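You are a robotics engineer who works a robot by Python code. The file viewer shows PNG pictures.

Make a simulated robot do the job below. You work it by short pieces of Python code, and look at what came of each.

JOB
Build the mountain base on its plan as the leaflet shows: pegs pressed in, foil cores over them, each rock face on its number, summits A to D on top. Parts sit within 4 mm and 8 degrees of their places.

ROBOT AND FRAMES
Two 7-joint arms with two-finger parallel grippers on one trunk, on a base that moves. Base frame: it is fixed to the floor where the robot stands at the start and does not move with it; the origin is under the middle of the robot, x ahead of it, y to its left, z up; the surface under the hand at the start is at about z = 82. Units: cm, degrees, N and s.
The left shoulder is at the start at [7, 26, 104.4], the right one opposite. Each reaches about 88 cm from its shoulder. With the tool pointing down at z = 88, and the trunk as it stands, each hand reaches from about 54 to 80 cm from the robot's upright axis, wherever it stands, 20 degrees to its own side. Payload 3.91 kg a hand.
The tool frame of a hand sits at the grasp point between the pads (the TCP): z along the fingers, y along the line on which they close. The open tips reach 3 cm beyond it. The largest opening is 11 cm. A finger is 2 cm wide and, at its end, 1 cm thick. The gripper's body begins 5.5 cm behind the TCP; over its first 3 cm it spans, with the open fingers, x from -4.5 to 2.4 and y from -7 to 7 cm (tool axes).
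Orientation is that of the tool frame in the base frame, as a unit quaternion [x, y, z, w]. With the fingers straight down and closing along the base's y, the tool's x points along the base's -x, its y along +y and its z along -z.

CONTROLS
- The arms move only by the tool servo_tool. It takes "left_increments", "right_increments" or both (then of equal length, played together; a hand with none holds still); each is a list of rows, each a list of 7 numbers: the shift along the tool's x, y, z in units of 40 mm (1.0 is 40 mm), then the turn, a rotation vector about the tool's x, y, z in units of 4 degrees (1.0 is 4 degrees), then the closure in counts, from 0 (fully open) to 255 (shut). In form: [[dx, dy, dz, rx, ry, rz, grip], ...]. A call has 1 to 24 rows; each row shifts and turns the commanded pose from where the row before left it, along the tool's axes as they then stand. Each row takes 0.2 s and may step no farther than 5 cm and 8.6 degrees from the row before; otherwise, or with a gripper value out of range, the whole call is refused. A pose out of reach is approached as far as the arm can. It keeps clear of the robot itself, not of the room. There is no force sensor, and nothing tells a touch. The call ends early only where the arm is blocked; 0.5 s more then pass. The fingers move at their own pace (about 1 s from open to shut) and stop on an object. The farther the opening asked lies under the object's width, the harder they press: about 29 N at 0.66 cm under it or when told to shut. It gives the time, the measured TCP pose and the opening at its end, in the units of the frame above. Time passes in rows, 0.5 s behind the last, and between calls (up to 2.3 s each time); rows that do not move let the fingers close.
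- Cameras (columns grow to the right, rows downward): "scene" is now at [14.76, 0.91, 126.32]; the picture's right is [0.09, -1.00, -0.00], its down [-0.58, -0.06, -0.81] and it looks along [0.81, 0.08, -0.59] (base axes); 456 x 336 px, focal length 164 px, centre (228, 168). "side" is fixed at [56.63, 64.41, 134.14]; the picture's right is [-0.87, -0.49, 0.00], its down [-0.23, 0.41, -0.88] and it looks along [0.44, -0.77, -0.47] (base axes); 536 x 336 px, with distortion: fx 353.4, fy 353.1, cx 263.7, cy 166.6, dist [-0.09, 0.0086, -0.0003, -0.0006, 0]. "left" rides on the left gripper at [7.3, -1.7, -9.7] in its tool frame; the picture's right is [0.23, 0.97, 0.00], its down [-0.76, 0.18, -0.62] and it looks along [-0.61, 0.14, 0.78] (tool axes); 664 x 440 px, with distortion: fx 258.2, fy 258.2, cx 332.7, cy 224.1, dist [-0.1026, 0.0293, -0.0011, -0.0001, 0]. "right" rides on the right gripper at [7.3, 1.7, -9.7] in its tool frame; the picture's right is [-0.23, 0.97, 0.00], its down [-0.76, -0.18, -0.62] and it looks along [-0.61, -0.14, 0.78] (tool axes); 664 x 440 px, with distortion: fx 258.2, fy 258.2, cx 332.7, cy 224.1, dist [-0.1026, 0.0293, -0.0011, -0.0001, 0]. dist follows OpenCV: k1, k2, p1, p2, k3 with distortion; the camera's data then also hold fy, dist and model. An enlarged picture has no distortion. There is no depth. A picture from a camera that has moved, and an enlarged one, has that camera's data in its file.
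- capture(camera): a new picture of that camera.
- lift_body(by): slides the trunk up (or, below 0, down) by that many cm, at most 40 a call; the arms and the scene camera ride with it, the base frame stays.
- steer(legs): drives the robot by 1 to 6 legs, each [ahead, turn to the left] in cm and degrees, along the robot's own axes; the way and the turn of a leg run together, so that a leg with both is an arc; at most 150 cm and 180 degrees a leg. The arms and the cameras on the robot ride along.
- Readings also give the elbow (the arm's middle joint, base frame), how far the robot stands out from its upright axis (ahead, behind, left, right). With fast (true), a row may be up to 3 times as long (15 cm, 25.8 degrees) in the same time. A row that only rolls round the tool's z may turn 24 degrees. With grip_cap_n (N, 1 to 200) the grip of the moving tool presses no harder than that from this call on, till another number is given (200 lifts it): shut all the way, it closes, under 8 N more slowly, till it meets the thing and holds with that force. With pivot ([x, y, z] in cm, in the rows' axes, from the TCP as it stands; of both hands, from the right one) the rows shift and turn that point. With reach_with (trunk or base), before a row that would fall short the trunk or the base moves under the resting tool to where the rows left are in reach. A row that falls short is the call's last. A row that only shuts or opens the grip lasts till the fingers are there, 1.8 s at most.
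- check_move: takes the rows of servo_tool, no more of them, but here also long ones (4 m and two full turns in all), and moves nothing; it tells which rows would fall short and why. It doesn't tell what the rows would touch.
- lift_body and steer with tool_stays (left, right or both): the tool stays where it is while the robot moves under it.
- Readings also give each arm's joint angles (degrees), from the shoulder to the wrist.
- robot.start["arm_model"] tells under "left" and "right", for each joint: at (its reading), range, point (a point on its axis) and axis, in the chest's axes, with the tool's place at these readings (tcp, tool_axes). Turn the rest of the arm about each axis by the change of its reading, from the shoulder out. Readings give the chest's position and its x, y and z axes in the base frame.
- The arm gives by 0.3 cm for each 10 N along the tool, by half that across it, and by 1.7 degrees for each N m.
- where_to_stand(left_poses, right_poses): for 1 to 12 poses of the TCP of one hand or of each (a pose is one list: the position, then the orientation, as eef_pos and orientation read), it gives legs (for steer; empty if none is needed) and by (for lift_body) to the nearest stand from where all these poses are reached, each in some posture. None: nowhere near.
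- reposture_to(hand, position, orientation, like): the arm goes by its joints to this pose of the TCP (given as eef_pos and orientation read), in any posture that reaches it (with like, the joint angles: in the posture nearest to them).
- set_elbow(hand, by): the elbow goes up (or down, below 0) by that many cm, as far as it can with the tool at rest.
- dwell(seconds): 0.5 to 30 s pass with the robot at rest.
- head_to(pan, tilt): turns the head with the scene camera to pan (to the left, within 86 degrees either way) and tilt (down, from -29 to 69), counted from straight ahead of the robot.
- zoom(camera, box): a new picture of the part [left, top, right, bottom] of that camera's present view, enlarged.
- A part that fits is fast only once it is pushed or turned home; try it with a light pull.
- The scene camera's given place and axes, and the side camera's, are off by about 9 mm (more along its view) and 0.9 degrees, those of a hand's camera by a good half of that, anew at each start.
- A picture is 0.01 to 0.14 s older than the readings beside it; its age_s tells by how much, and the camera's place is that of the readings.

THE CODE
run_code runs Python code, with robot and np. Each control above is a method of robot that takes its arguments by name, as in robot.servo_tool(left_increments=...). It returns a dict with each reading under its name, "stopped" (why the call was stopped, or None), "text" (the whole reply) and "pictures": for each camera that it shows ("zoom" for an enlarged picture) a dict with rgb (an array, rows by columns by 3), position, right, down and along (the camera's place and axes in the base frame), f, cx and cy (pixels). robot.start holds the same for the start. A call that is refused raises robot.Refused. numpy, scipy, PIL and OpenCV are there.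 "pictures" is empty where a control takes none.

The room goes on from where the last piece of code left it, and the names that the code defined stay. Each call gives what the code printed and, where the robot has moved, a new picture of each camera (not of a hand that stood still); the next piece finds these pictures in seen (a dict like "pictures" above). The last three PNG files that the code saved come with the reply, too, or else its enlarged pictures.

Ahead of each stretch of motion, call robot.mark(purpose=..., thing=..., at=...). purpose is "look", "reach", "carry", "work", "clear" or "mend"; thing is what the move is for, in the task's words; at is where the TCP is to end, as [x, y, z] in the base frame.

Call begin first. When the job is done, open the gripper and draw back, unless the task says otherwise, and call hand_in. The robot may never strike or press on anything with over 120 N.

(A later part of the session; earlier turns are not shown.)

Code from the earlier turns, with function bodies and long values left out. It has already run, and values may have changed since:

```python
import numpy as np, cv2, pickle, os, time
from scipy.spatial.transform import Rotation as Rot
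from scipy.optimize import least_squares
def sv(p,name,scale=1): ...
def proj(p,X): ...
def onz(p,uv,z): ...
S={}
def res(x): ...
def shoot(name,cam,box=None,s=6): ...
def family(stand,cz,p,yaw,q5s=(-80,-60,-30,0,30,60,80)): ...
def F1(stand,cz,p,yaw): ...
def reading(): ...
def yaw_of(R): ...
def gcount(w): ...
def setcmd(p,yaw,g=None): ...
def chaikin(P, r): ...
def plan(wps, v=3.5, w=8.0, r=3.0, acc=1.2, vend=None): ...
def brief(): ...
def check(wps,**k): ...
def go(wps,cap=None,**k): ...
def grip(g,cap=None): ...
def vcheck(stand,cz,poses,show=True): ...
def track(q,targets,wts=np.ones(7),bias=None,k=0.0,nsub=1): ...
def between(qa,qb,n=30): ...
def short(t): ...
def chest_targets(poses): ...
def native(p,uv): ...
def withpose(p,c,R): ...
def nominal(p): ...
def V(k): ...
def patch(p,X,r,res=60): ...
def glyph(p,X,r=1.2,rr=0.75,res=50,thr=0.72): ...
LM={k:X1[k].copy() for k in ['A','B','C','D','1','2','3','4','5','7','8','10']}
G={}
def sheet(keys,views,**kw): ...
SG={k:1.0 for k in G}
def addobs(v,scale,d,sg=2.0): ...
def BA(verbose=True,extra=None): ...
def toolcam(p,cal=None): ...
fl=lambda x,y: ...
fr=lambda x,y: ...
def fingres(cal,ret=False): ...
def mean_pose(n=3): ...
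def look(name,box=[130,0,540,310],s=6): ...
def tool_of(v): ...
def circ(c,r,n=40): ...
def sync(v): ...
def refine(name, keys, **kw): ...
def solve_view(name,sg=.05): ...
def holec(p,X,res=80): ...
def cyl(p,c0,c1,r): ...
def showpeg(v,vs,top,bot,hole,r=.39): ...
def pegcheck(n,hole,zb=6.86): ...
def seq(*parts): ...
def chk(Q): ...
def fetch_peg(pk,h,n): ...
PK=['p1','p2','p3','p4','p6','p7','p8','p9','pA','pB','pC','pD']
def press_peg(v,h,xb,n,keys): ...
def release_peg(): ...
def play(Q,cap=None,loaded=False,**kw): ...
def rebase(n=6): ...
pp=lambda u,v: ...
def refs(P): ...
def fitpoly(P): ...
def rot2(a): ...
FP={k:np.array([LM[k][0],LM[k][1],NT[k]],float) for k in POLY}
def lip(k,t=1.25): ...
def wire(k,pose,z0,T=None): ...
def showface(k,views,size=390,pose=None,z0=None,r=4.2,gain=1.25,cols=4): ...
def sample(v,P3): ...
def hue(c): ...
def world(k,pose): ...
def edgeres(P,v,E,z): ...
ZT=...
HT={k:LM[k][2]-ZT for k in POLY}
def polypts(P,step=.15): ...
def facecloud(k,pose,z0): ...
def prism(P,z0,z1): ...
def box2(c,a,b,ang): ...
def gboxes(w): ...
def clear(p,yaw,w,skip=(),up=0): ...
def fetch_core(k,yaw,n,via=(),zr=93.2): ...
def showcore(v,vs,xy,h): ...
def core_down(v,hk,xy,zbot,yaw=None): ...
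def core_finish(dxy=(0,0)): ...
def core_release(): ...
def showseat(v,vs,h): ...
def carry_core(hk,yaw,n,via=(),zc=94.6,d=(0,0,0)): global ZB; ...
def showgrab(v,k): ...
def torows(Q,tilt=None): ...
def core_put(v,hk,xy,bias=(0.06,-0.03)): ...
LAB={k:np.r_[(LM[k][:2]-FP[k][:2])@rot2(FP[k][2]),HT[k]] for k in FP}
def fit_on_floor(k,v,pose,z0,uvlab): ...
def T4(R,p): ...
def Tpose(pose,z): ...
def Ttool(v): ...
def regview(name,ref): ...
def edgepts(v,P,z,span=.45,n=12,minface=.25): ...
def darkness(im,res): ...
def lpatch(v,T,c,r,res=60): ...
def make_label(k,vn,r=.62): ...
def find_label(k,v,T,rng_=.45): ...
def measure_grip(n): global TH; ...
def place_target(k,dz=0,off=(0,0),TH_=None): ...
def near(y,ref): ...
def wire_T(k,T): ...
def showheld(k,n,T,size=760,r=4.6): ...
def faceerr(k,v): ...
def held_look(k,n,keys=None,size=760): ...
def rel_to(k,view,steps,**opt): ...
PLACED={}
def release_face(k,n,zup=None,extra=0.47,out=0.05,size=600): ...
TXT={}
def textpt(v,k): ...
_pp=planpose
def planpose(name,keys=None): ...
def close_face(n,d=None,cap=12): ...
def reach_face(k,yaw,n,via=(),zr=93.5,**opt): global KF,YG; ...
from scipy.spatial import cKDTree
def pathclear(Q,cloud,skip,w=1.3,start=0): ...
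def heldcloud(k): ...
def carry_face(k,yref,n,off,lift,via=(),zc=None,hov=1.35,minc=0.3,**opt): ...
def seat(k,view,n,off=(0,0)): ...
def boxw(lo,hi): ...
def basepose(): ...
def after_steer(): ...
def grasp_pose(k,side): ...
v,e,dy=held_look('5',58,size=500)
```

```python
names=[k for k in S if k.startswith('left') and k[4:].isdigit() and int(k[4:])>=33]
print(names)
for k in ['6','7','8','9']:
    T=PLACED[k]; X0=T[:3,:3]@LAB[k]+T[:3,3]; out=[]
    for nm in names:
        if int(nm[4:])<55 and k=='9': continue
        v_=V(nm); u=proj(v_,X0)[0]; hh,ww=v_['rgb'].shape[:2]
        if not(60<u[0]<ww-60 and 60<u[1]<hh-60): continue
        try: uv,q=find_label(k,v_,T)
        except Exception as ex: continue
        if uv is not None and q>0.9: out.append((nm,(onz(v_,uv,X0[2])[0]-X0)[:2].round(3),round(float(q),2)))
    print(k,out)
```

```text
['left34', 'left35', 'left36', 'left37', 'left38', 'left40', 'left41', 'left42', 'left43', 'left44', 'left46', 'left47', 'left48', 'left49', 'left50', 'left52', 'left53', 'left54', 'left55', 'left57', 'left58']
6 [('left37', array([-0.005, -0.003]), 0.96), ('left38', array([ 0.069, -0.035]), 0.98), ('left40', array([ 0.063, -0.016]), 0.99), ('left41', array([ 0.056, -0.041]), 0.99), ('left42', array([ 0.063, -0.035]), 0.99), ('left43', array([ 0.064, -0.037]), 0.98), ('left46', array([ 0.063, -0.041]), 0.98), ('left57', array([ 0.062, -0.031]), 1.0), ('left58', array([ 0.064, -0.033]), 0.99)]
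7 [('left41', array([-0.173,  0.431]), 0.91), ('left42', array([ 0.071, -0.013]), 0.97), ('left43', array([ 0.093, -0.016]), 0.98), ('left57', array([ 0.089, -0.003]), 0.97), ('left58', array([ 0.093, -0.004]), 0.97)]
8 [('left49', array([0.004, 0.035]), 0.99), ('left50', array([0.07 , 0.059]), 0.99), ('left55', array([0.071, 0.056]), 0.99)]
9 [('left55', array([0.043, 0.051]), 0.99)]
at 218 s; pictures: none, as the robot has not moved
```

```python
def seat(k,view,n,off=(0,0),pre=None):
    play(rel_to(k,view,([(pre,off)] if pre else [])+[(0.65,off),(-0.15,off)],v=0.25,acc=0.15,r=0.05),loaded=True)
    v,e,dy=held_look(k,n,size=500); os.replace('a.png','b.png')
    T=Ttool(v)@TH; uv,q=find_label(k,v,T); sl=np.linalg.norm(uv-proj(v,T[:3,:3]@LAB[k]+T[:3,3])[0])
    assert e[2]<0.12 and sl<10 and abs(dy)<2.5,'not seated'
seat('5',v,59,(0.02,-0.01),pre=0.85)
```

```text
t 218.9 tcp [ 99.12 -46.94  90.3 ] yaw -172.32 lean [ 0.02 -0.34] cmd-err [0.073 0.1   0.273] w 1.26 q [  92   40 -123   61  -62   16  -11] elbow [ 85. -30. 126.] chestz 126.93 stopped None
left59 dv [ 0.05  0.03  0.03 -0.01  0.02  0.01] 1 2 3 A B C  max 0.3
hole-pin [ 0.003 -0.029  0.007] local [ 0.03 -0.  ] yaw 0.11 lean [0.   0.45] label px [0.1 0.6] ncc 0.95
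at 219 s; pictures: scene, left, side, b.png
```

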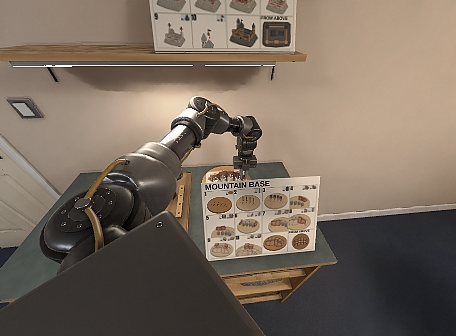

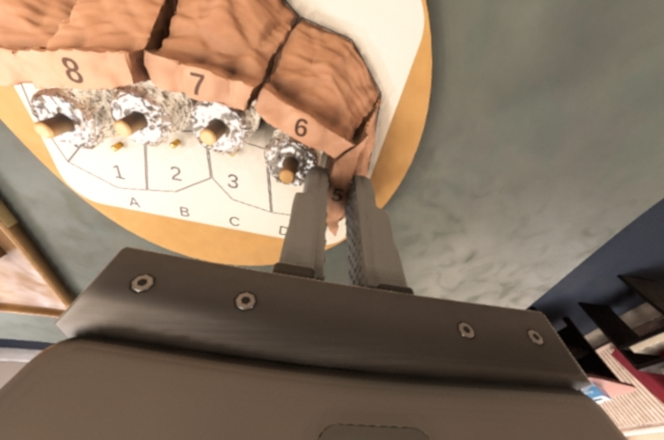

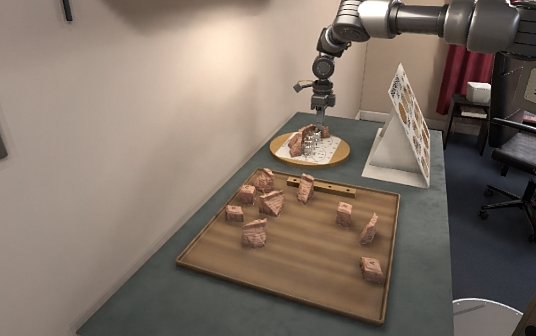

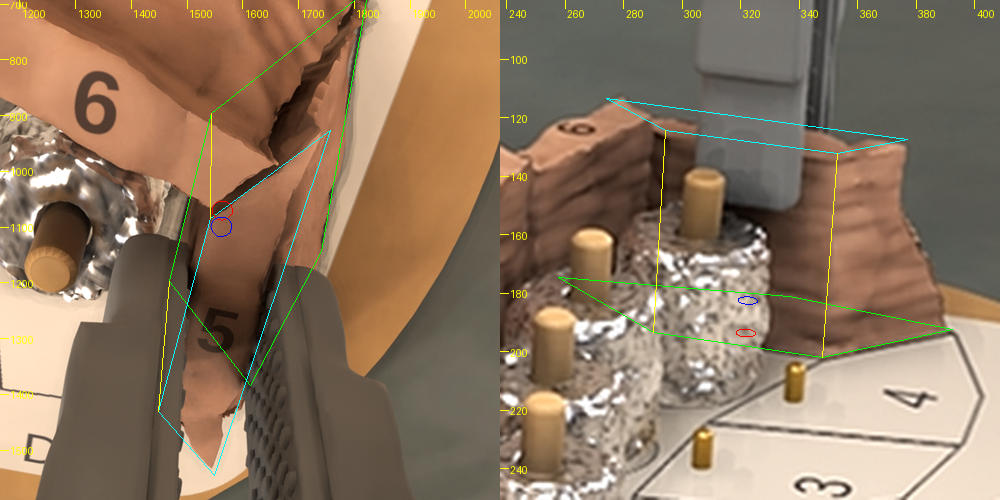

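```python
release_face('5',60)
p,y=grasp_pose('10',1); print(p,y-360,clear(p,y,2.3,['f10']))
```

```text
t 220.9 tcp [ 98.95 -46.96  94.37] yaw -172.55 lean [ 0.01 -0.11] cmd-err [-0.103  0.13   0.17 ] w 2.24 q [  97   41 -122   64  -66   16  -11] elbow [ 85. -29. 129.] chestz 126.92 stopped None
left60 dv [ 0.04 -0.    0.02 -0.    0.03 -0.  ] 1 2 3 A B C  max 0.3
label off its place [ 0.002 -0.046] ncc 0.99
[68.261 -2.689 89.231] -269.3933655030516 (3.39, 'sB')
at 221 s; pictures: scene, left, side, a.png
```

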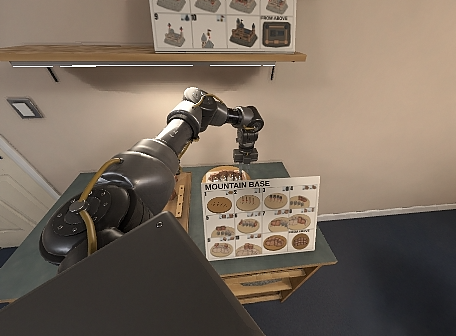

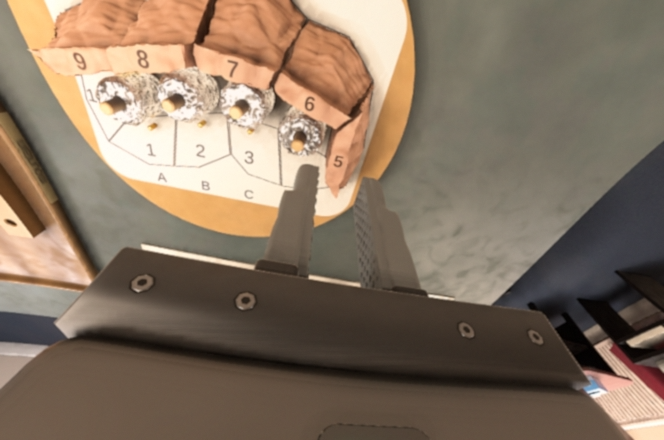

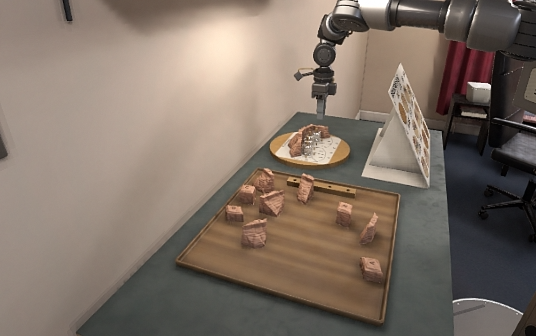

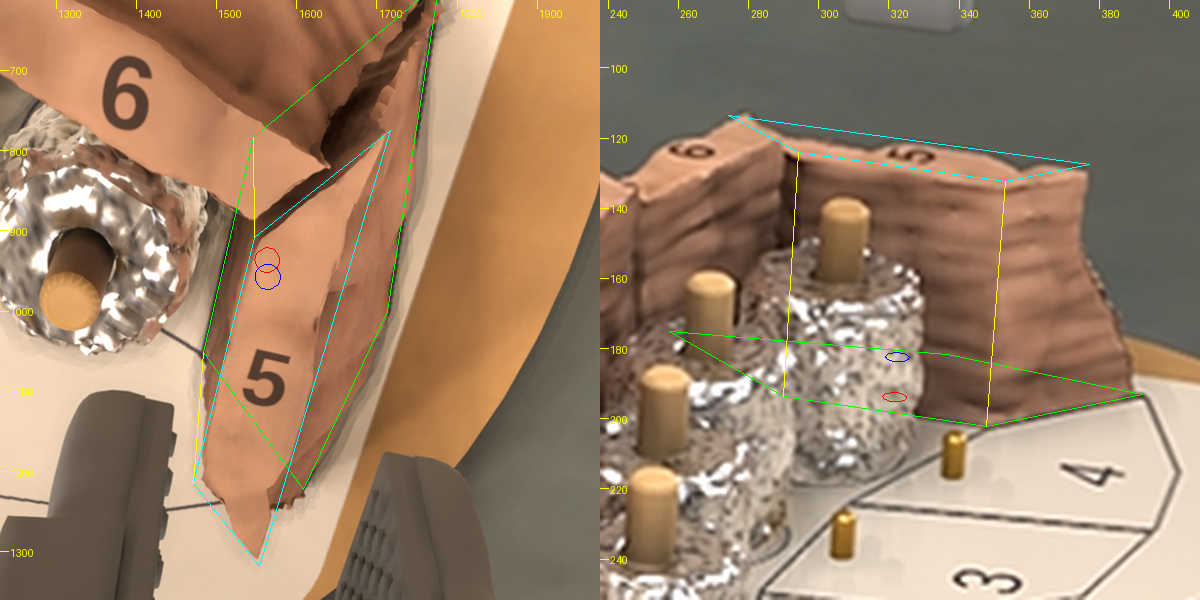

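```python
dd=reach_face('10',-269,61,via=[(93,-20,95.0,-205)],zr=94)
```

```text
21 rows ok
t 225.6 tcp [68.2  -2.76 89.04] yaw 90.65 lean [-0.    0.16] cmd-err [-0.061 -0.071 -0.191] w 2.24 q [  84  127 -121  131  -60  -20 -135] elbow [ 56.  14. 128.] chestz 127.04 stopped None
left61o dv [-0.    0.1   0.01 -0.02 -0.   -0.  ] res {'10': 0.6}
want-minus-tcp [ 0.128 -0.069  0.119] tool axes [ 0.07  -0.127 -0.119] yaw -269.3933655030516 90.64816320296939 ncc 0.94796044
at 226 s; pictures: scene, left, side, a.png
```

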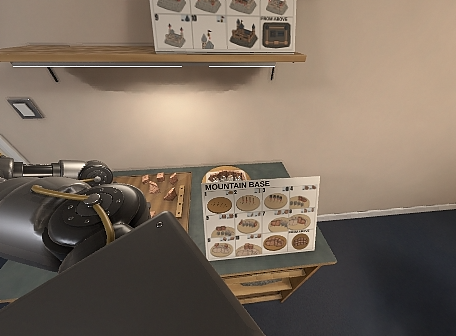

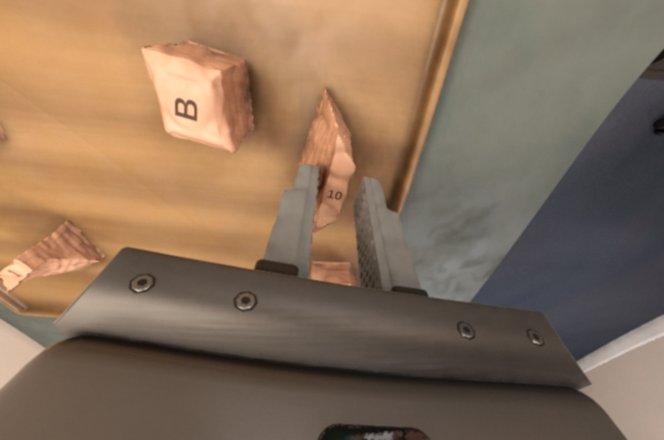

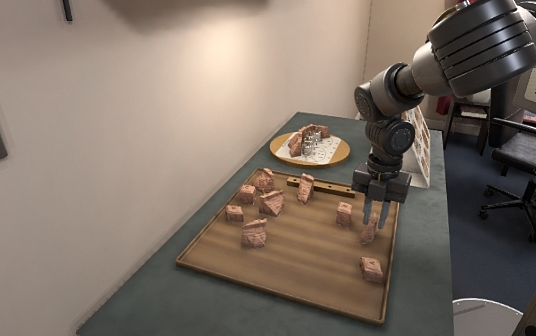

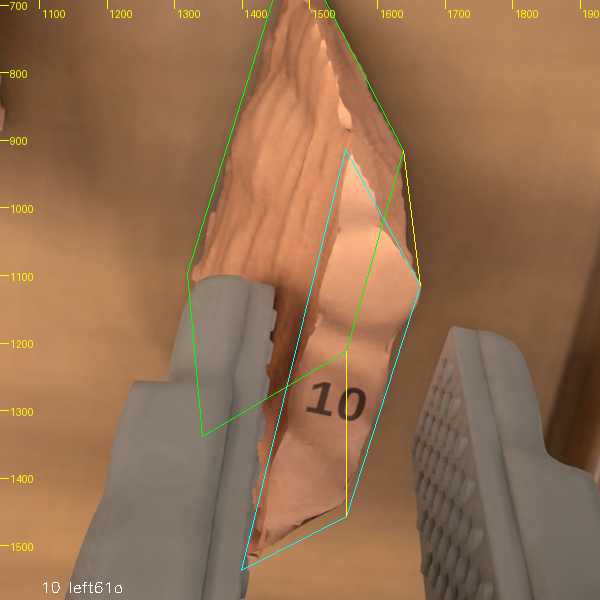

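```python
close_face(61,d=np.array([0.06,0.0,0.0]))
```

```text
t 227.2 tcp [68.16 -2.63 89.19] yaw 90.65 lean [-0.08  0.08] cmd-err [-0.161  0.059 -0.041] w 1.25 q [  84  127 -121  131  -60  -19 -135] elbow [ 56.  14. 128.] chestz 127.03 stopped None
edges [0 0 0 0 0] res med nan label res [ 0. -0.]
edges [0 0 0 0 0] res med nan label res [-0. -0.]
ncc 0.96 0.97 open fit - tray fit [ 0.001 -0.005  0.001] | moved by closing [-0.085 -0.011  0.004]
in hand [ 0.072 -0.095  6.677] yaw vs tool 270.03725302054926
at 227 s; pictures: scene, left, side, a.png
```

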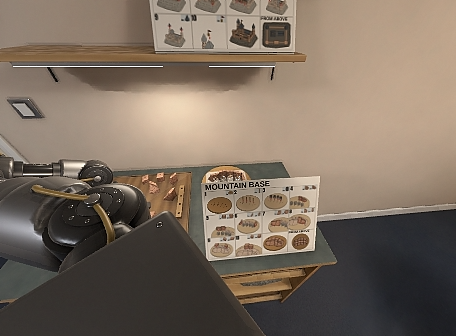

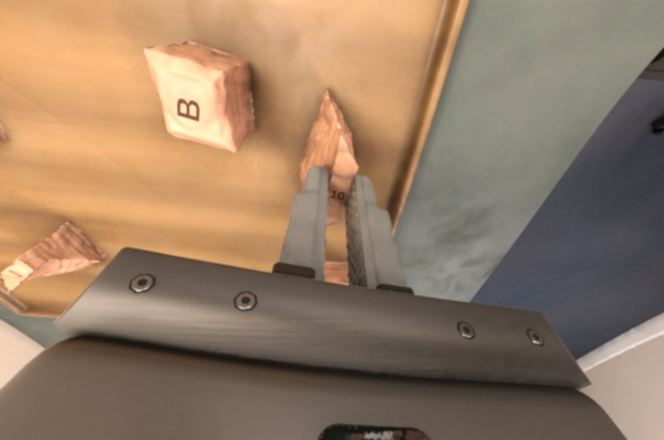

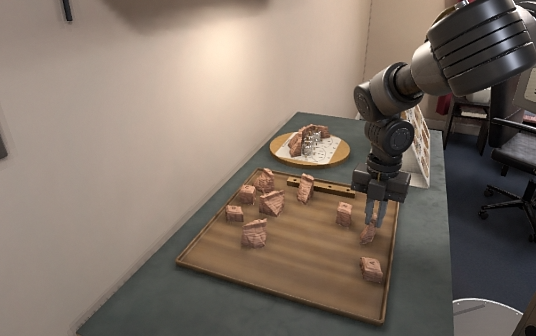

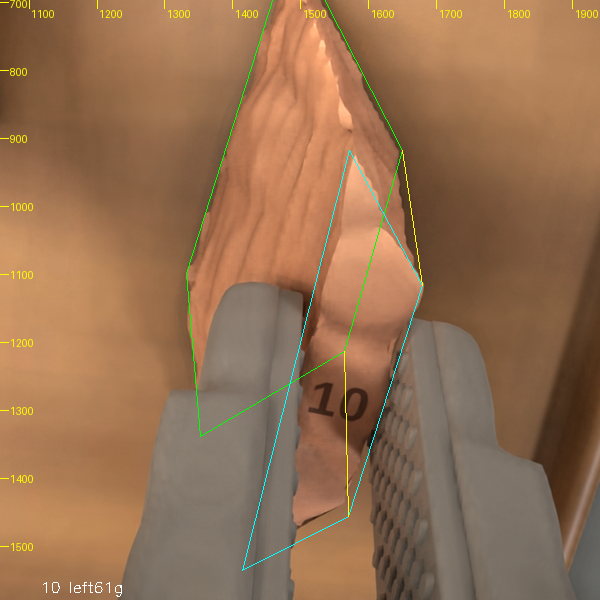

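```python
v_=V('left61g'); T=Ttool(v_)@TH; pg=np.r_[T[:2,3],np.degrees(np.arctan2(T[1,0],T[0,0]))]
a=showface('10',['left61o'],size=750,r=6,cols=1); b=showface('10',['left61g'],size=750,r=6,cols=1,pose=pg)
sv(np.hstack([np.array(a),np.array(b)]),'a.png'); print(place_target('10'))
```

```text
(array([ 96.676, -30.018,  90.47 ]), np.float64(-172.7974888815514))
at 227 s; pictures: a.png
```

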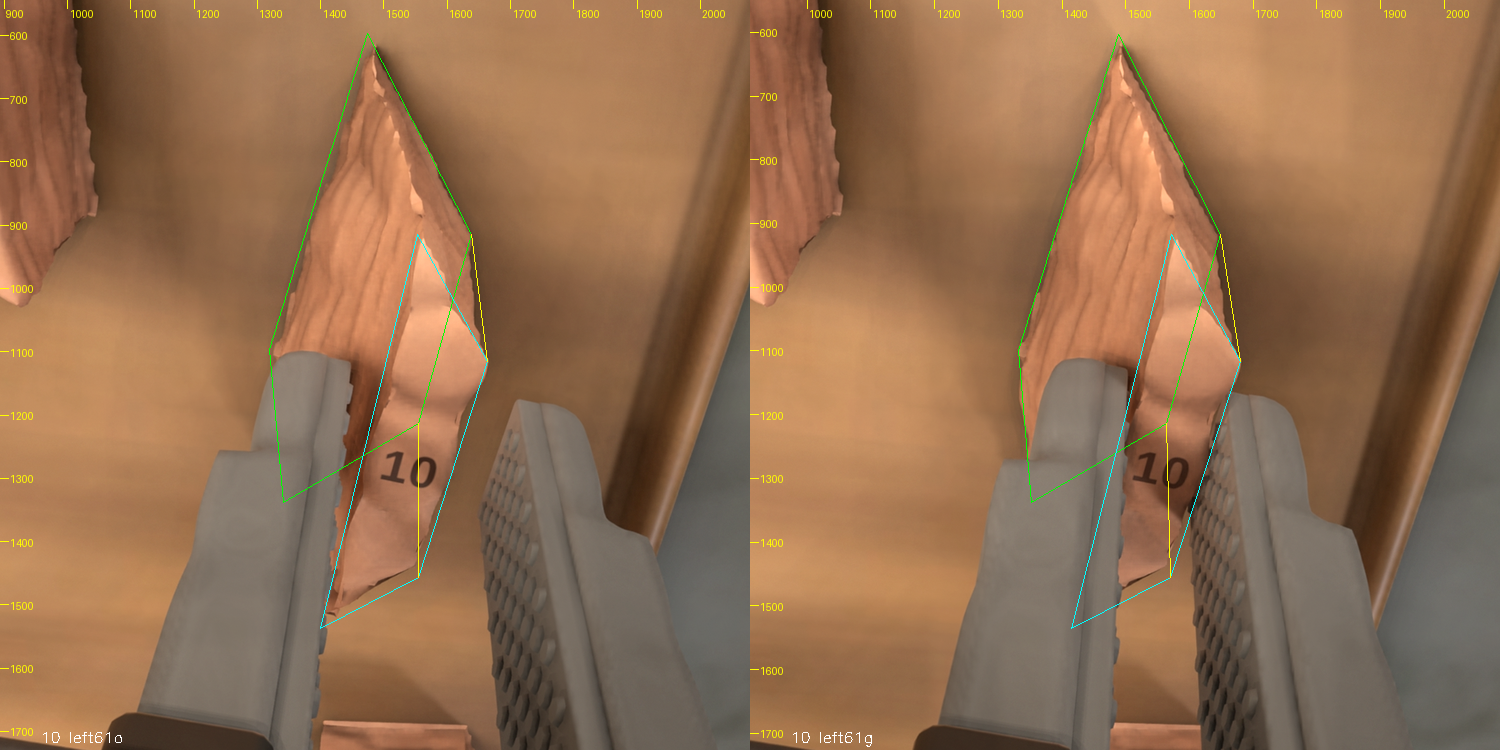

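```python
v,e,dy=carry_face('10',-173,62,(0.5,0.5),96.8,via=[(90,-17,97.3,-200)],zc=96.0)
```

```text
clearance 3.4 3.4 3.2 3.3 3.3 3.3 3.4 2.3 2.1 2.1 2.3 3.6 - 2.2 0.8:f9 0.8:f9 0.6:pin10
17 rows ok
t 231.2 tcp [ 96.19 -29.69  91.67] yaw -173.12 lean [0. 0.] cmd-err [ 0.073 -0.105 -0.15 ] w 1.25 q [  88   69 -106   86  -72    0  -20] elbow [ 84. -11. 126.] chestz 127.25 stopped None
left62 dv [-0.01 -0.02  0.02 -0.    0.01 -0.05] 2 3 4 B C D UN AIN  max 2.2
hole-pin [-0.482  0.46   1.239] local [0.52 0.42] yaw -0.31 lean [-0.12 -0.17] label px [-0.3  0.1] ncc 0.95
at 231 s; pictures: scene, left, side, a.png
```

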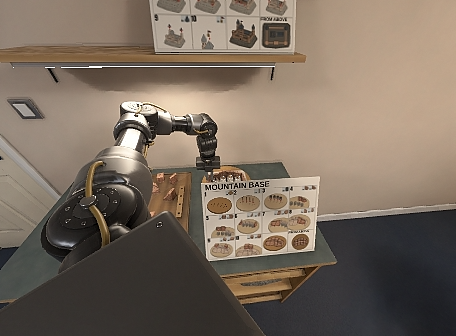

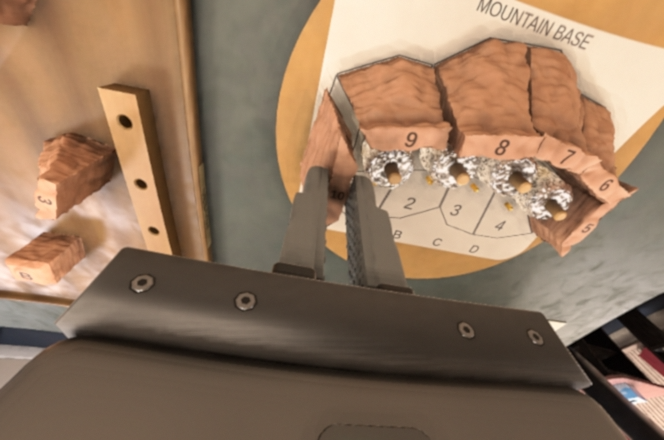

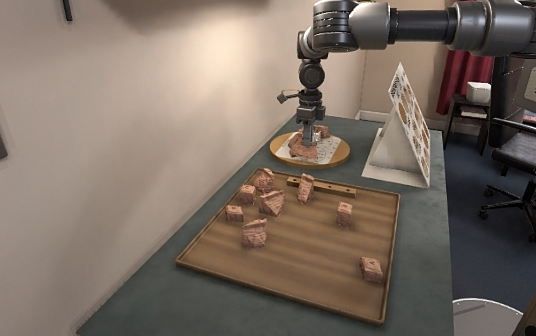

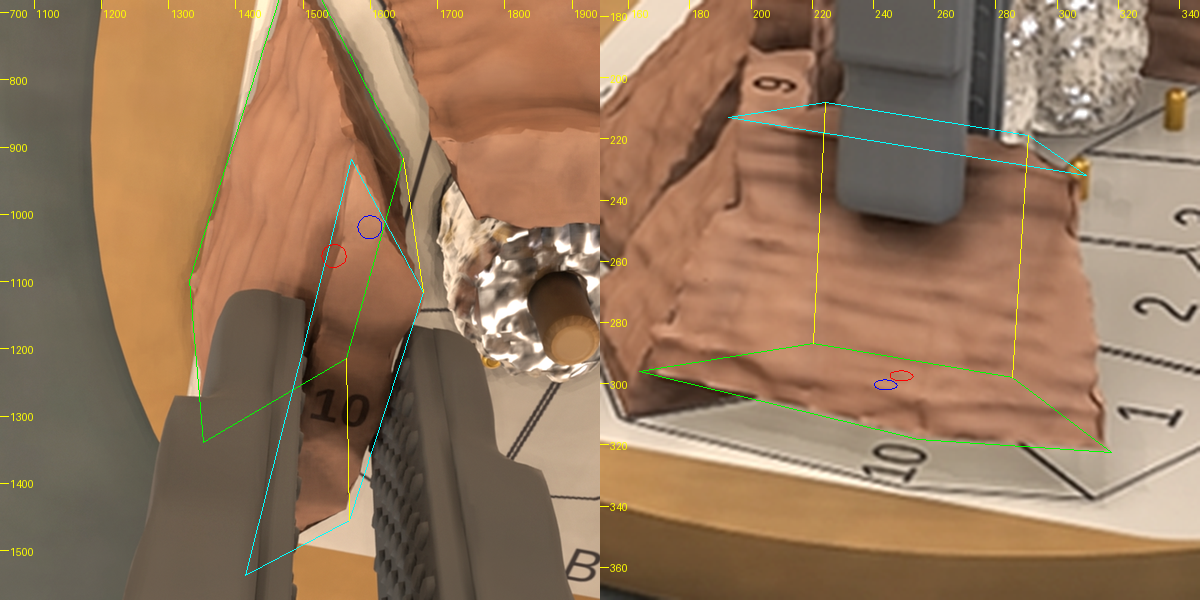

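```python
LOFF={'6':(0.063,-0.035),'7':(0.09,-0.008),'8':(0.07,0.057),'9':(0.043,0.051),'5':(0.002,-0.046)}
def addlab(k,o):
    T=PLACED[k]; LM['L'+k]=T[:3,:3]@LAB[k]+T[:3,3]+np.r_[o[0],o[1],0]; LOFF[k]=tuple(o)
for k,o in list(LOFF.items()): addlab(k,o)
def planpose(name,keys=None):
    v=V(name); hh,ww=v['rgb'].shape[:2]
    for k in TXT:
        uv=textpt(v,k)
        if uv is not None: G[k,name]=uv; SG[k,name]=1.0
    for k in LOFF:
        u=proj(v,LM['L'+k])[0]
        if not(70<u[0]<ww-70 and 70<u[1]<hh-70): continue
        uv,q=find_label(k,v,PLACED[k])
        if uv is not None and q>0.93 and np.linalg.norm(uv-u)<20: G['L'+k,name]=uv; SG['L'+k,name]=1.0
    return _pp(name,[k for k in (keys or PK) if k[1:] not in PLACED or k[1:] in 'ABCD'])
v=planpose('left62'); faceerr('10',v)
play(rel_to('10',v,[(1.08,(0.17,0.16)),(0.93,(0.03,0.04))],v=0.4,acc=0.2,vend=0.12,r=0.1)); v,e,dy=held_look('10',63,size=500)
```

```text
left62 dv [-0.03  0.01  0.03  0.07  0.05 -0.07] 2 3 4 B C D UN AIN 8 9  max 2.0
hole-pin [-0.495  0.462  1.244] local [0.52 0.43] yaw -0.27 lean [-0.19 -0.18] label px [-0.3  0.1] ncc 0.95
t 232.5 tcp [ 96.59 -30.02  91.51] yaw -172.55 lean [-0.01  0.11] cmd-err [ 0.002 -0.012  0.004] w 1.25 q [  87   68 -106   84  -72    1  -20] elbow [ 84. -12. 126.] chestz 127.25 stopped None
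left63 dv [ 0.   -0.05  0.11  0.05  0.13  0.  ] 2 3 4 C D MO UN AIN 8 9  max 0.9
hole-pin [-0.048  0.066  0.996] local [0.07 0.04] yaw 0.22 lean [-0.19 -0.11] label px [-0.3  0.1] ncc 0.94
at 232 s; pictures: scene, left, side, a.png
```

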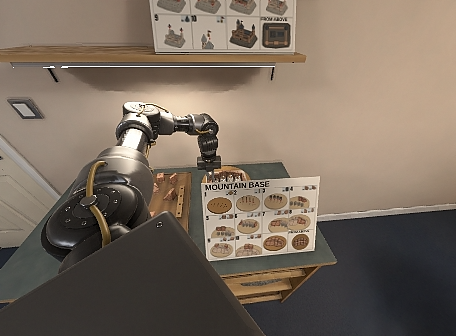

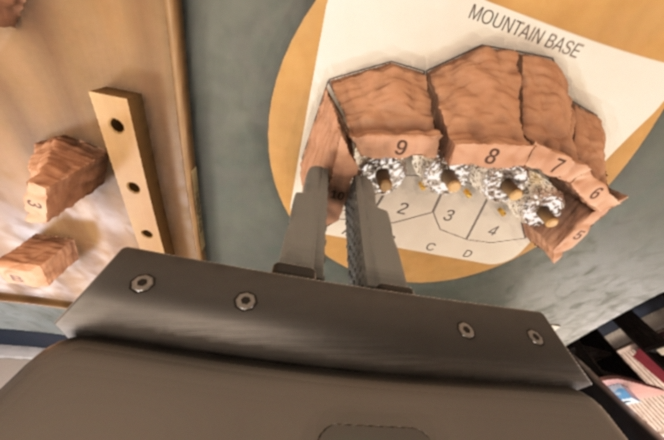

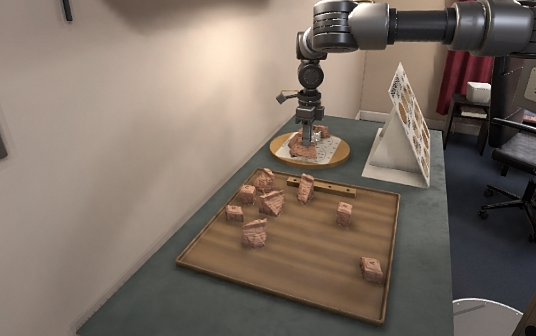

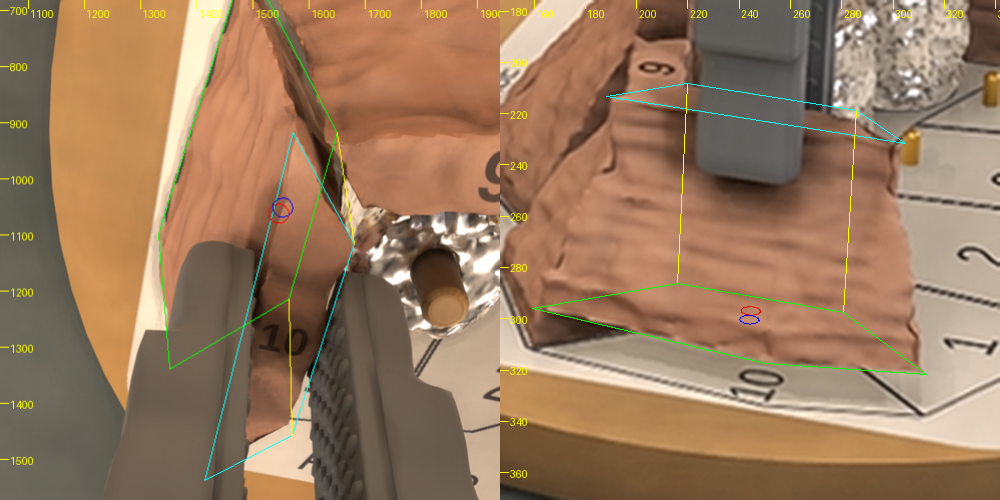

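```python
seat('10',v,64,(0.02,0.01),pre=0.85); release_face('10',65)
```

```text
t 233.9 tcp [ 96.63 -29.95  90.41] yaw -172.55 lean [-0.01  0.11] cmd-err [-0.013  0.09   0.05 ] w 1.25 q [  86   68 -106   83  -70    1  -20] elbow [ 84. -12. 125.] chestz 127.25 stopped None
left64 dv [ 0.07  0.04  0.01  0.08  0.08 -0.01] 2 3 4 C D UN AIN 8 9  max 0.7
hole-pin [-0.031  0.042 -0.017] local [0.05 0.03] yaw 0.24 lean [-0.24 -0.1 ] label px [-0.3  0.1] ncc 0.94
t 236.4 tcp [ 96.56 -30.03  94.29] yaw -172.55 lean [0. 0.] cmd-err [-0.077 -0.039  0.09 ] w 2.26 q [  90   69 -104   86  -76    1  -19] elbow [ 84. -11. 127.] chestz 127.25 stopped None
left65 dv [-0.01 -0.02  0.08  0.03  0.05 -0.01] 1 2 3 4 A C D MO UN AIN BA SE 7 8 9 5  max 1.7
label off its place [-0.038  0.098] ncc 0.96
at 236 s; pictures: scene, left, side, b.png, a.png
```

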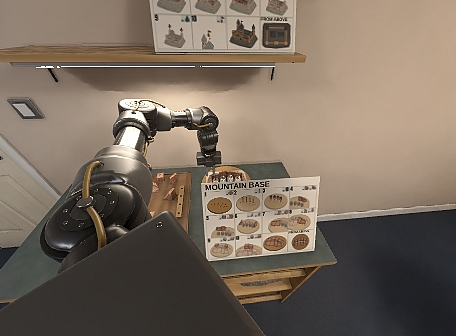

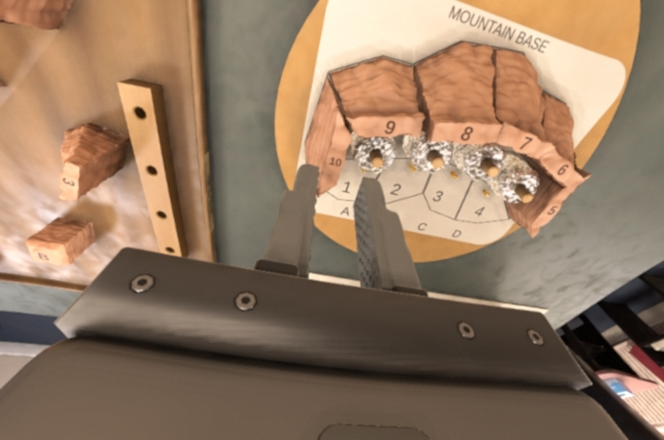

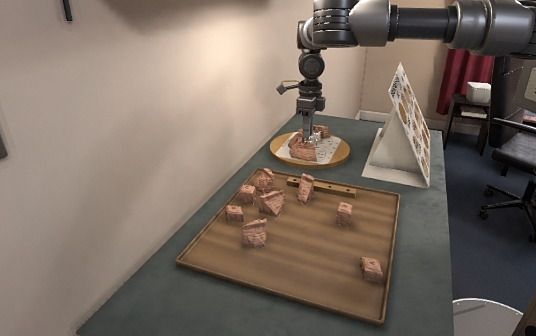

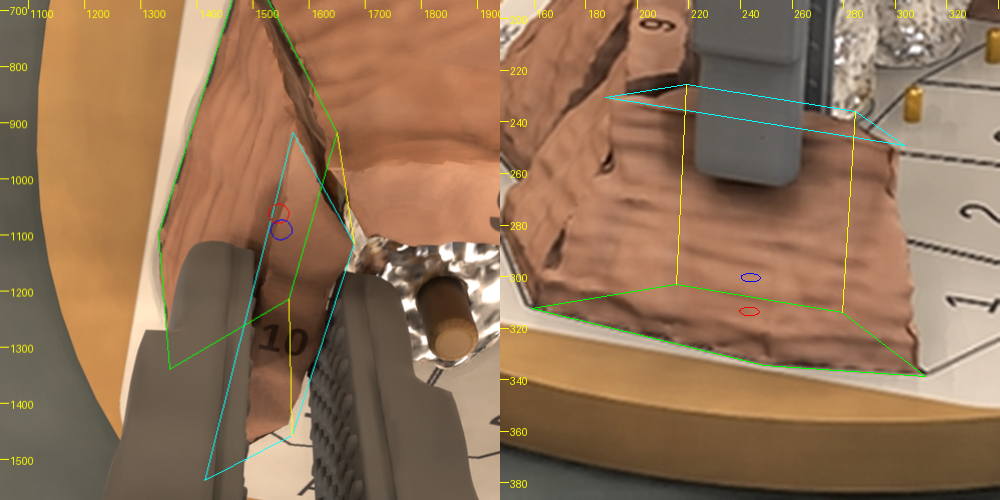

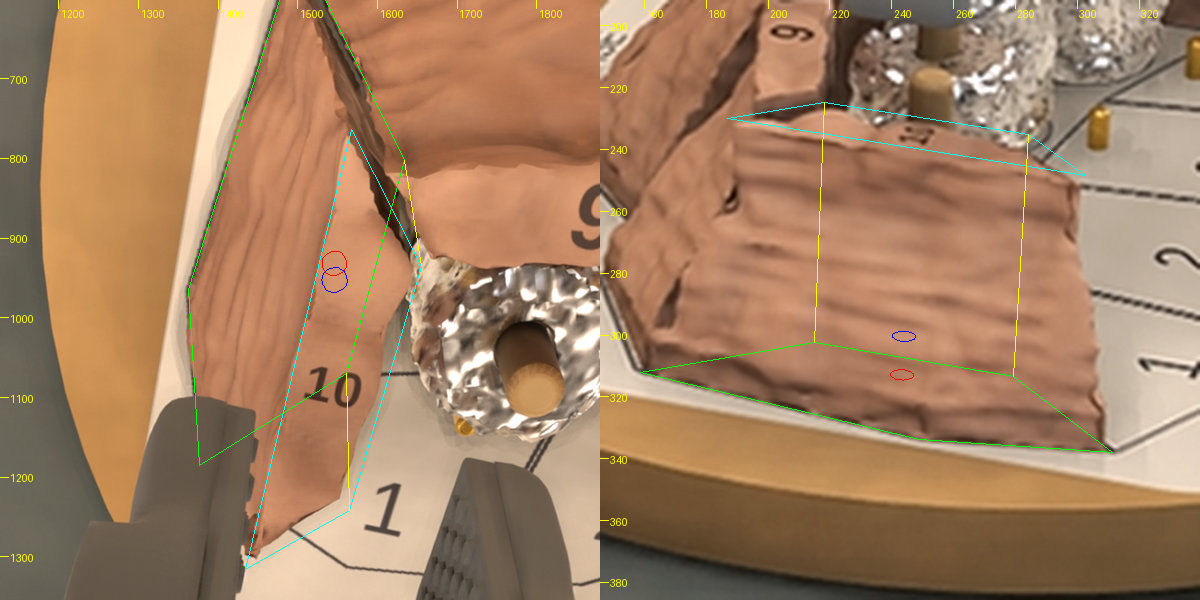

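```python
addlab('10',(-0.038,0.098))
p,y=grasp_pose('1',1); print(p,y-360,clear(p,y,2.3,['f1']))
dd=reach_face('1',-133,66,via=[(93.5,-12,95.0,-155)],zr=94)
```

```text
[90.296  9.922 89.243] -133.01641130099324 (4.95, 'sD')
16 rows ok
t 240.1 tcp [90.47  9.81 89.38] yaw -133.08 lean [-0.21 -0.09] cmd-err [ 0.174 -0.112  0.137] w 2.26 q [  78  105 -114   71  -57   14  -27] elbow [ 70.   8. 127.] chestz 127.09 stopped None
left66o dv [-0.07  0.03  0.   -0.01 -0.01 -0.  ] res {'1': 0.5}
want-minus-tcp [-0.031  0.027 -0.091] tool axes [-0.001 -0.041  0.091] yaw -133.01641130099324 -133.0394931594379 ncc 0.9854846
at 240 s; pictures: scene, left, side, a.png
```

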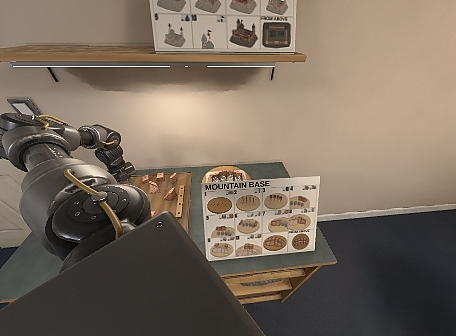

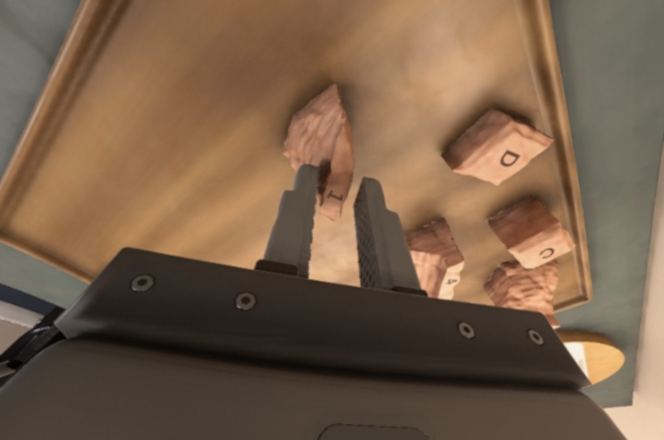

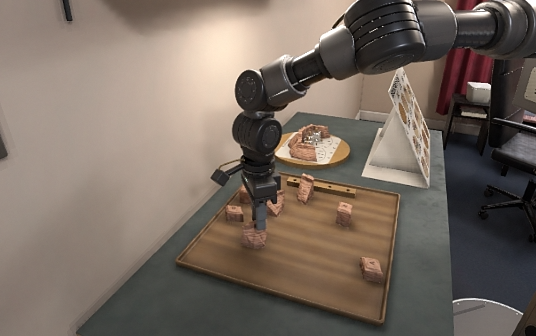

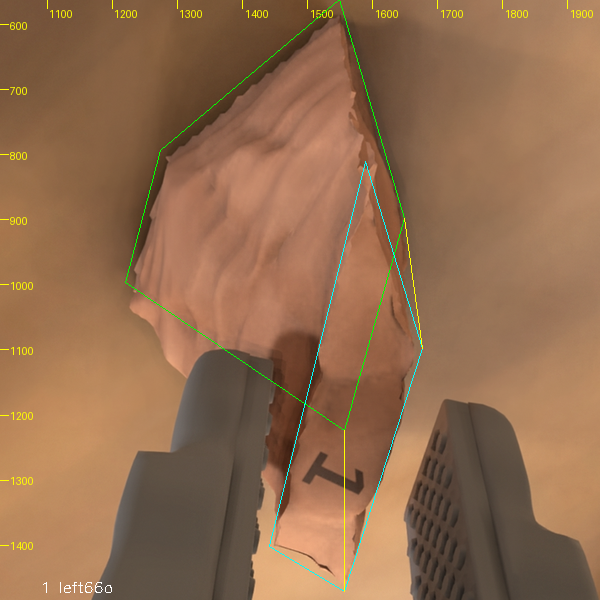

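```python
close_face(66); print(place_target('1'))
```

```text
t 241.5 tcp [90.44  9.8  89.42] yaw -133.08 lean [-0.21 -0.09] cmd-err [ 0.144 -0.122  0.177] w 1.27 q [  78  105 -114   71  -57   14  -27] elbow [ 70.   8. 127.] chestz 127.09 stopped None
regview 6 dv [-0.05  0.02  0.02 -0.01 -0.01 -0.  ] med px 0.26
edges [0 0 0 0 0] res med nan label res [ 0. -0.]
edges [0 0 0 0 0] res med nan label res [ 0. -0.]
ncc 0.99 0.97 open fit - tray fit [ 0.006 -0.     0.001] | moved by closing [ 0.073 -0.061  0.012]
in hand [ 0.067 -0.048  6.836] yaw vs tool 270.0228073094472
(array([ 95.234, -32.993,  90.628]), np.float64(-67.64433938542665))
at 241 s; pictures: scene, left, side, a.png
```

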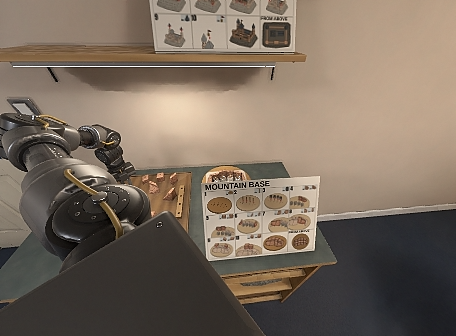

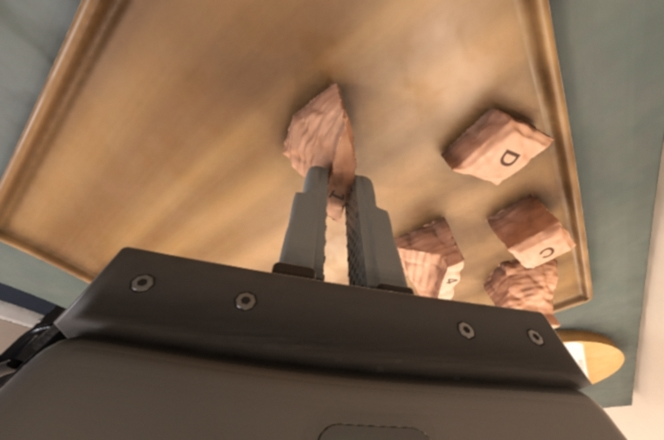

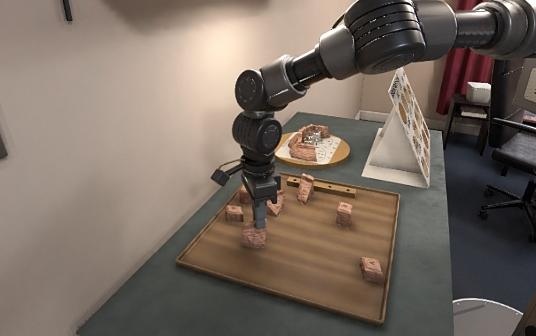

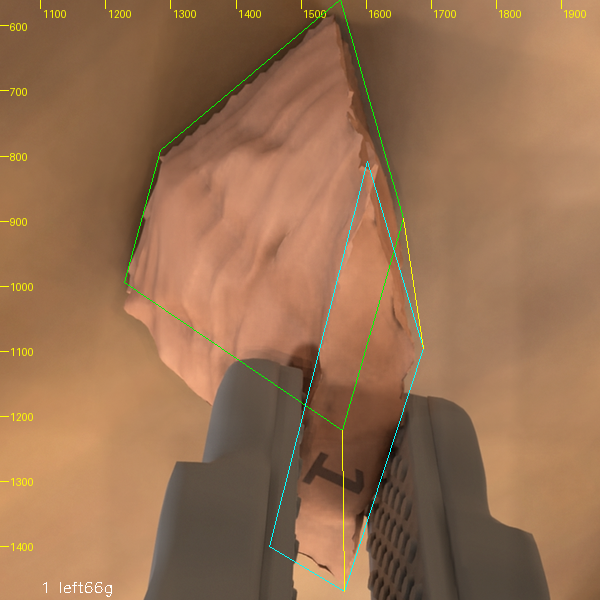

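```python
def hp(v):
    g=np.log(v['rgb'].astype(np.float32).mean(2)+8); return cv2.GaussianBlur(g,(0,0),1.3)-cv2.GaussianBlur(g,(0,0),9)
def fingermask(v):
    g=v['rgb'].astype(np.float32); return cv2.dilate(((g[...,0]<1.32*g[...,2])|(g.sum(2)<3)).astype(np.uint8),np.ones((5,5)))>0
def track(cloud,Tref,ref,cur,T0,r=26,s=26,show=False,minq=.72):
    # cloud: surface points in the part's frame; Tref: part pose in world in view ref; T0: guess of the part pose in the tool frame in view cur
    a,b=V(ref),V(cur); A,B=hp(a),hp(b); ma,mb=fingermask(a),fingermask(b); Tb=Ttool(b)
    Xw=cloud@Tref[:3,:3].T+Tref[:3,3]; U=proj(a,Xw); D=np.linalg.norm(Xw-a['position'],axis=1)
    hull=np.zeros(A.shape,np.uint8); cv2.fillConvexPoly(hull,cv2.convexHull(U.astype(np.int32)),1); hull=cv2.erode(hull,np.ones((2*r+9,2*r+9)))
    tr=cKDTree(U); L=[];W=[]
    for y in range(int(U[:,1].min()),int(U[:,1].max()),22):
        for x in range(int(U[:,0].min()),int(U[:,0].max()),22):
            if not(r+s<x<A.shape[1]-r-s-1 and r+s<y<A.shape[0]-r-s-1) or not hull[y,x] or ma[y-r:y+r+1,x-r:x+r+1].any(): continue
            nb=tr.query_ball_point([x,y],16)
            if not nb: continue
            d=D[nb].min(); X=onz(a,[x,y],0.)[0]-a['position']; X=a['position']+X/np.linalg.norm(X)*d; l=(X-Tref[:3,3])@Tref[:3,:3]
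            T=Tb@T0; w=proj(b,T[:3,:3]@l+T[:3,3])[0].round().astype(int)
            if not(r+s<w[0]<A.shape[1]-r-s-1 and r+s<w[1]<A.shape[0]-r-s-1) or mb[w[1]-r:w[1]+r+1,w[0]-r:w[0]+r+1].any(): continue
            P=A[y-r:y+r+1,x-r:x+r+1]; m=cv2.matchTemplate(B[w[1]-r-s:w[1]+r+s+1,w[0]-r-s:w[0]+r+s+1],P,cv2.TM_CCOEFF_NORMED); j,i=np.unravel_index(m.argmax(),m.shape)
            if m.max()<minq or not(0<i<2*s and 0<j<2*s): continue
            gx,gy=cv2.Sobel(P,-1,1,0),cv2.Sobel(P,-1,0,1); M=np.array([[np.mean(gx*gx),np.mean(gx*gy)],[np.mean(gx*gy),np.mean(gy*gy)]]); ev,E=np.linalg.eigh(M/np.trace(M))
            sp=lambda l_,c_,r_:(l_-r_)/(2*(l_-2*c_+r_))
            L.append(l); W.append((w+[i-s+sp(*m[j,i-1:i+2]),j-s+sp(*m[j-1:j+2,i])],(E*ev)@E.T))
    return np.array(L),W
def inhand(k,ref,cur,Tref=None,cloud=None,lab=True,apply=True):
    global TH
    Tref=Tpose(FP[k],ZT) if Tref is None else Tref; cloud=facecloud(k,np.zeros(3),0) if cloud is None else cloud
    L,W=track(cloud,Tref,ref,cur,TH); b=V(cur); Tb=Ttool(b); L=list(L); n=len(L)
    if lab:
        uv,q=find_label(k,b,Tb@TH)
        if uv is not None and q>.9: L.append(LAB[k]); W.append((uv,np.eye(2)*2))
    L=np.array(L); U=np.array([w[0] for w in W]); M=np.array([w[1] for w in W]); c=np.array([0,0,HT[k]-.5])
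    def mk(d):
        D=np.eye(4); D[:3,:3]=Rot.from_rotvec(d[3:],degrees=True).as_matrix(); D[:3,3]=c-D[:3,:3]@c+d[:3]; return TH@D
    def f(d):
        T=Tb@mk(d); e=proj(b,L@T[:3,:3].T+T[:3,3])-U; return np.r_[(np.einsum('nij,nj->ni',M,e)/1.0).ravel(),d/[.05,.05,.02,1.,1.,1.]]
    s=least_squares(f,np.zeros(6),loss='cauchy',f_scale=1.); T=mk(s.x)
    print('inhand',n,'patches, heights %.1f-%.1f'%(L[:,2].min(),L[:,2].max()),'d',s.x.round(2),'res med %.2f'%np.median(np.abs(s.fun[:-6])),'hole in tool',T[:3,3].round(3),'was',TH[:3,3].round(3))
    if apply: TH=T
    return T
print(V('left66g').keys())
T_=inhand('1','left66o','left66g',apply=False)
```

```text
dict_keys(['cam', 'rgb', 'f', 'cx', 'cy', 'position', 'right', 'down', 'along', 'state'])
inhand 242 patches, heights -0.0-4.9 d [ 0.01 -0.01  0.05 -0.26 -0.79  0.26] res med 0.37 hole in tool [ 0.097 -0.117  6.785] was [ 0.067 -0.048  6.836]
at 241 s; pictures: none, as the robot has not moved
```

```python
TH=T_; REF='left66o'
def held_look(k,n,keys=None,size=760):
    look('left%d'%n,[100,0,560,300]); shoot('side%d'%n,'side',[265,105,355,170]); v=planpose('left%d'%n,keys or PK)
    if REF: inhand(k,REF,'left%d'%n,apply=APPLY)
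    T,e,dy=faceerr(k,v); sv(showheld(k,n,T,size),'a.png'); return v,e,dy
APPLY=True
v,e,dy=carry_face('1',-68,67,(0.5,0.55),97.0,via=[(93,-18,97.3,-90)],zc=97.0)
```

```text
clearance - - - - 3.6 2.9 2.9 2.3 2.1 2.1 2.8 3.0 1.8 1.7 0.6:f10 0.7:coreA 0.6:pin1
17 rows ok
t 245.9 tcp [ 94.82 -33.74  92.09] yaw -67.98 lean [0.16 0.03] cmd-err [-0.138 -0.04   0.161] w 1.26 q [  93   64 -114   89  -69    2   93] elbow [ 84. -14. 127.] chestz 127.34 stopped None
left67 dv [ 0.03  0.01  0.03  0.01  0.04 -0.01] 4 A B C D MO UN AIN 9 10  max 0.4
inhand 144 patches, heights 0.2-4.9 d [-0.01  0.    0.   -0.01  0.2   0.05] res med 0.35 hole in tool [ 0.096 -0.093  6.783] was [ 0.097 -0.117  6.785]
hole-pin [-0.365 -0.654  1.505] local [0.59 0.47] yaw -0.07 lean [ 0.45 -0.4 ] label px [-1.3 -1.6] ncc 0.98
at 246 s; pictures: scene, left, side, a.png
```

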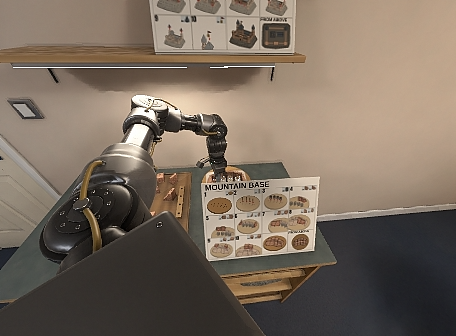

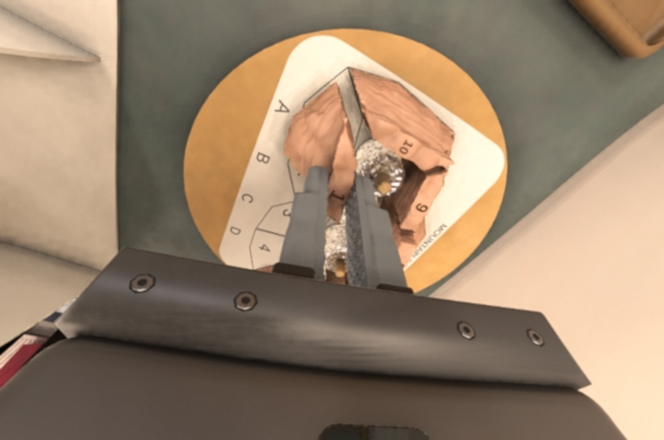

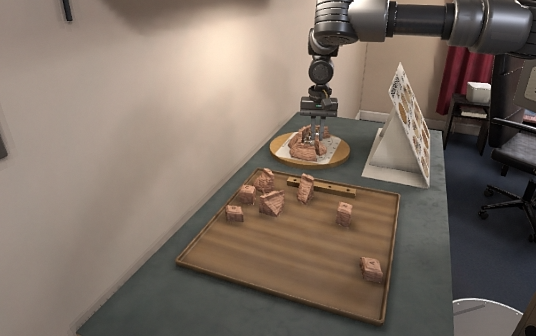

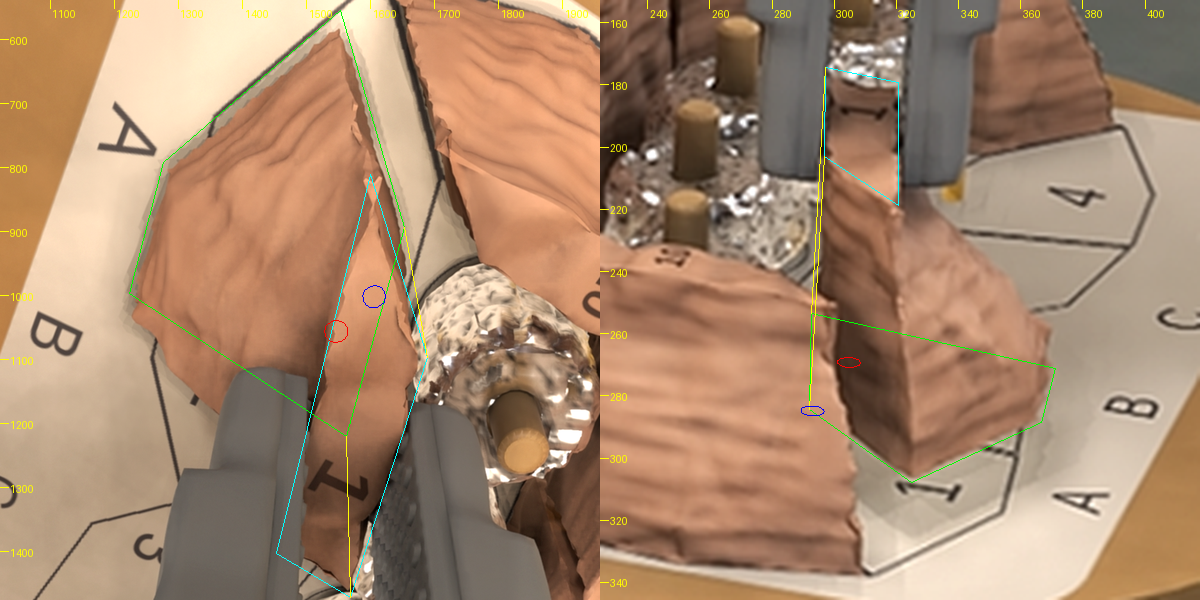

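```python
play(rel_to('1',v,[(1.1,(0.18,0.16)),(0.93,(0.03,0.04))],v=0.4,acc=0.2,vend=0.12,r=0.1)); APPLY=False; v,e,dy=held_look('1',68,size=500)
```

```text
t 247.1 tcp [ 95.23 -33.08  91.52] yaw -67.98 lean [ 0.25 -0.03] cmd-err [-0.006 -0.028  0.165] w 1.26 q [  93   65 -114   88  -68    2   92] elbow [ 84. -14. 127.] chestz 127.33 stopped None
left68 dv [ 0.03 -0.02  0.03  0.03 -0.02 -0.  ] 2 3 4 A B C D MO UN AIN 9 10  max 0.5
inhand 146 patches, heights 0.2-4.9 d [-0.    0.   -0.01  0.01 -0.03  0.02] res med 0.31 hole in tool [ 0.092 -0.094  6.789] was [ 0.096 -0.093  6.783]
hole-pin [-0.022  0.018  0.945] local [ 0.01 -0.03] yaw -0.07 lean [ 0.42 -0.33] label px [-1.2 -1.7] ncc 0.98
at 247 s; pictures: scene, left, side, a.png
```

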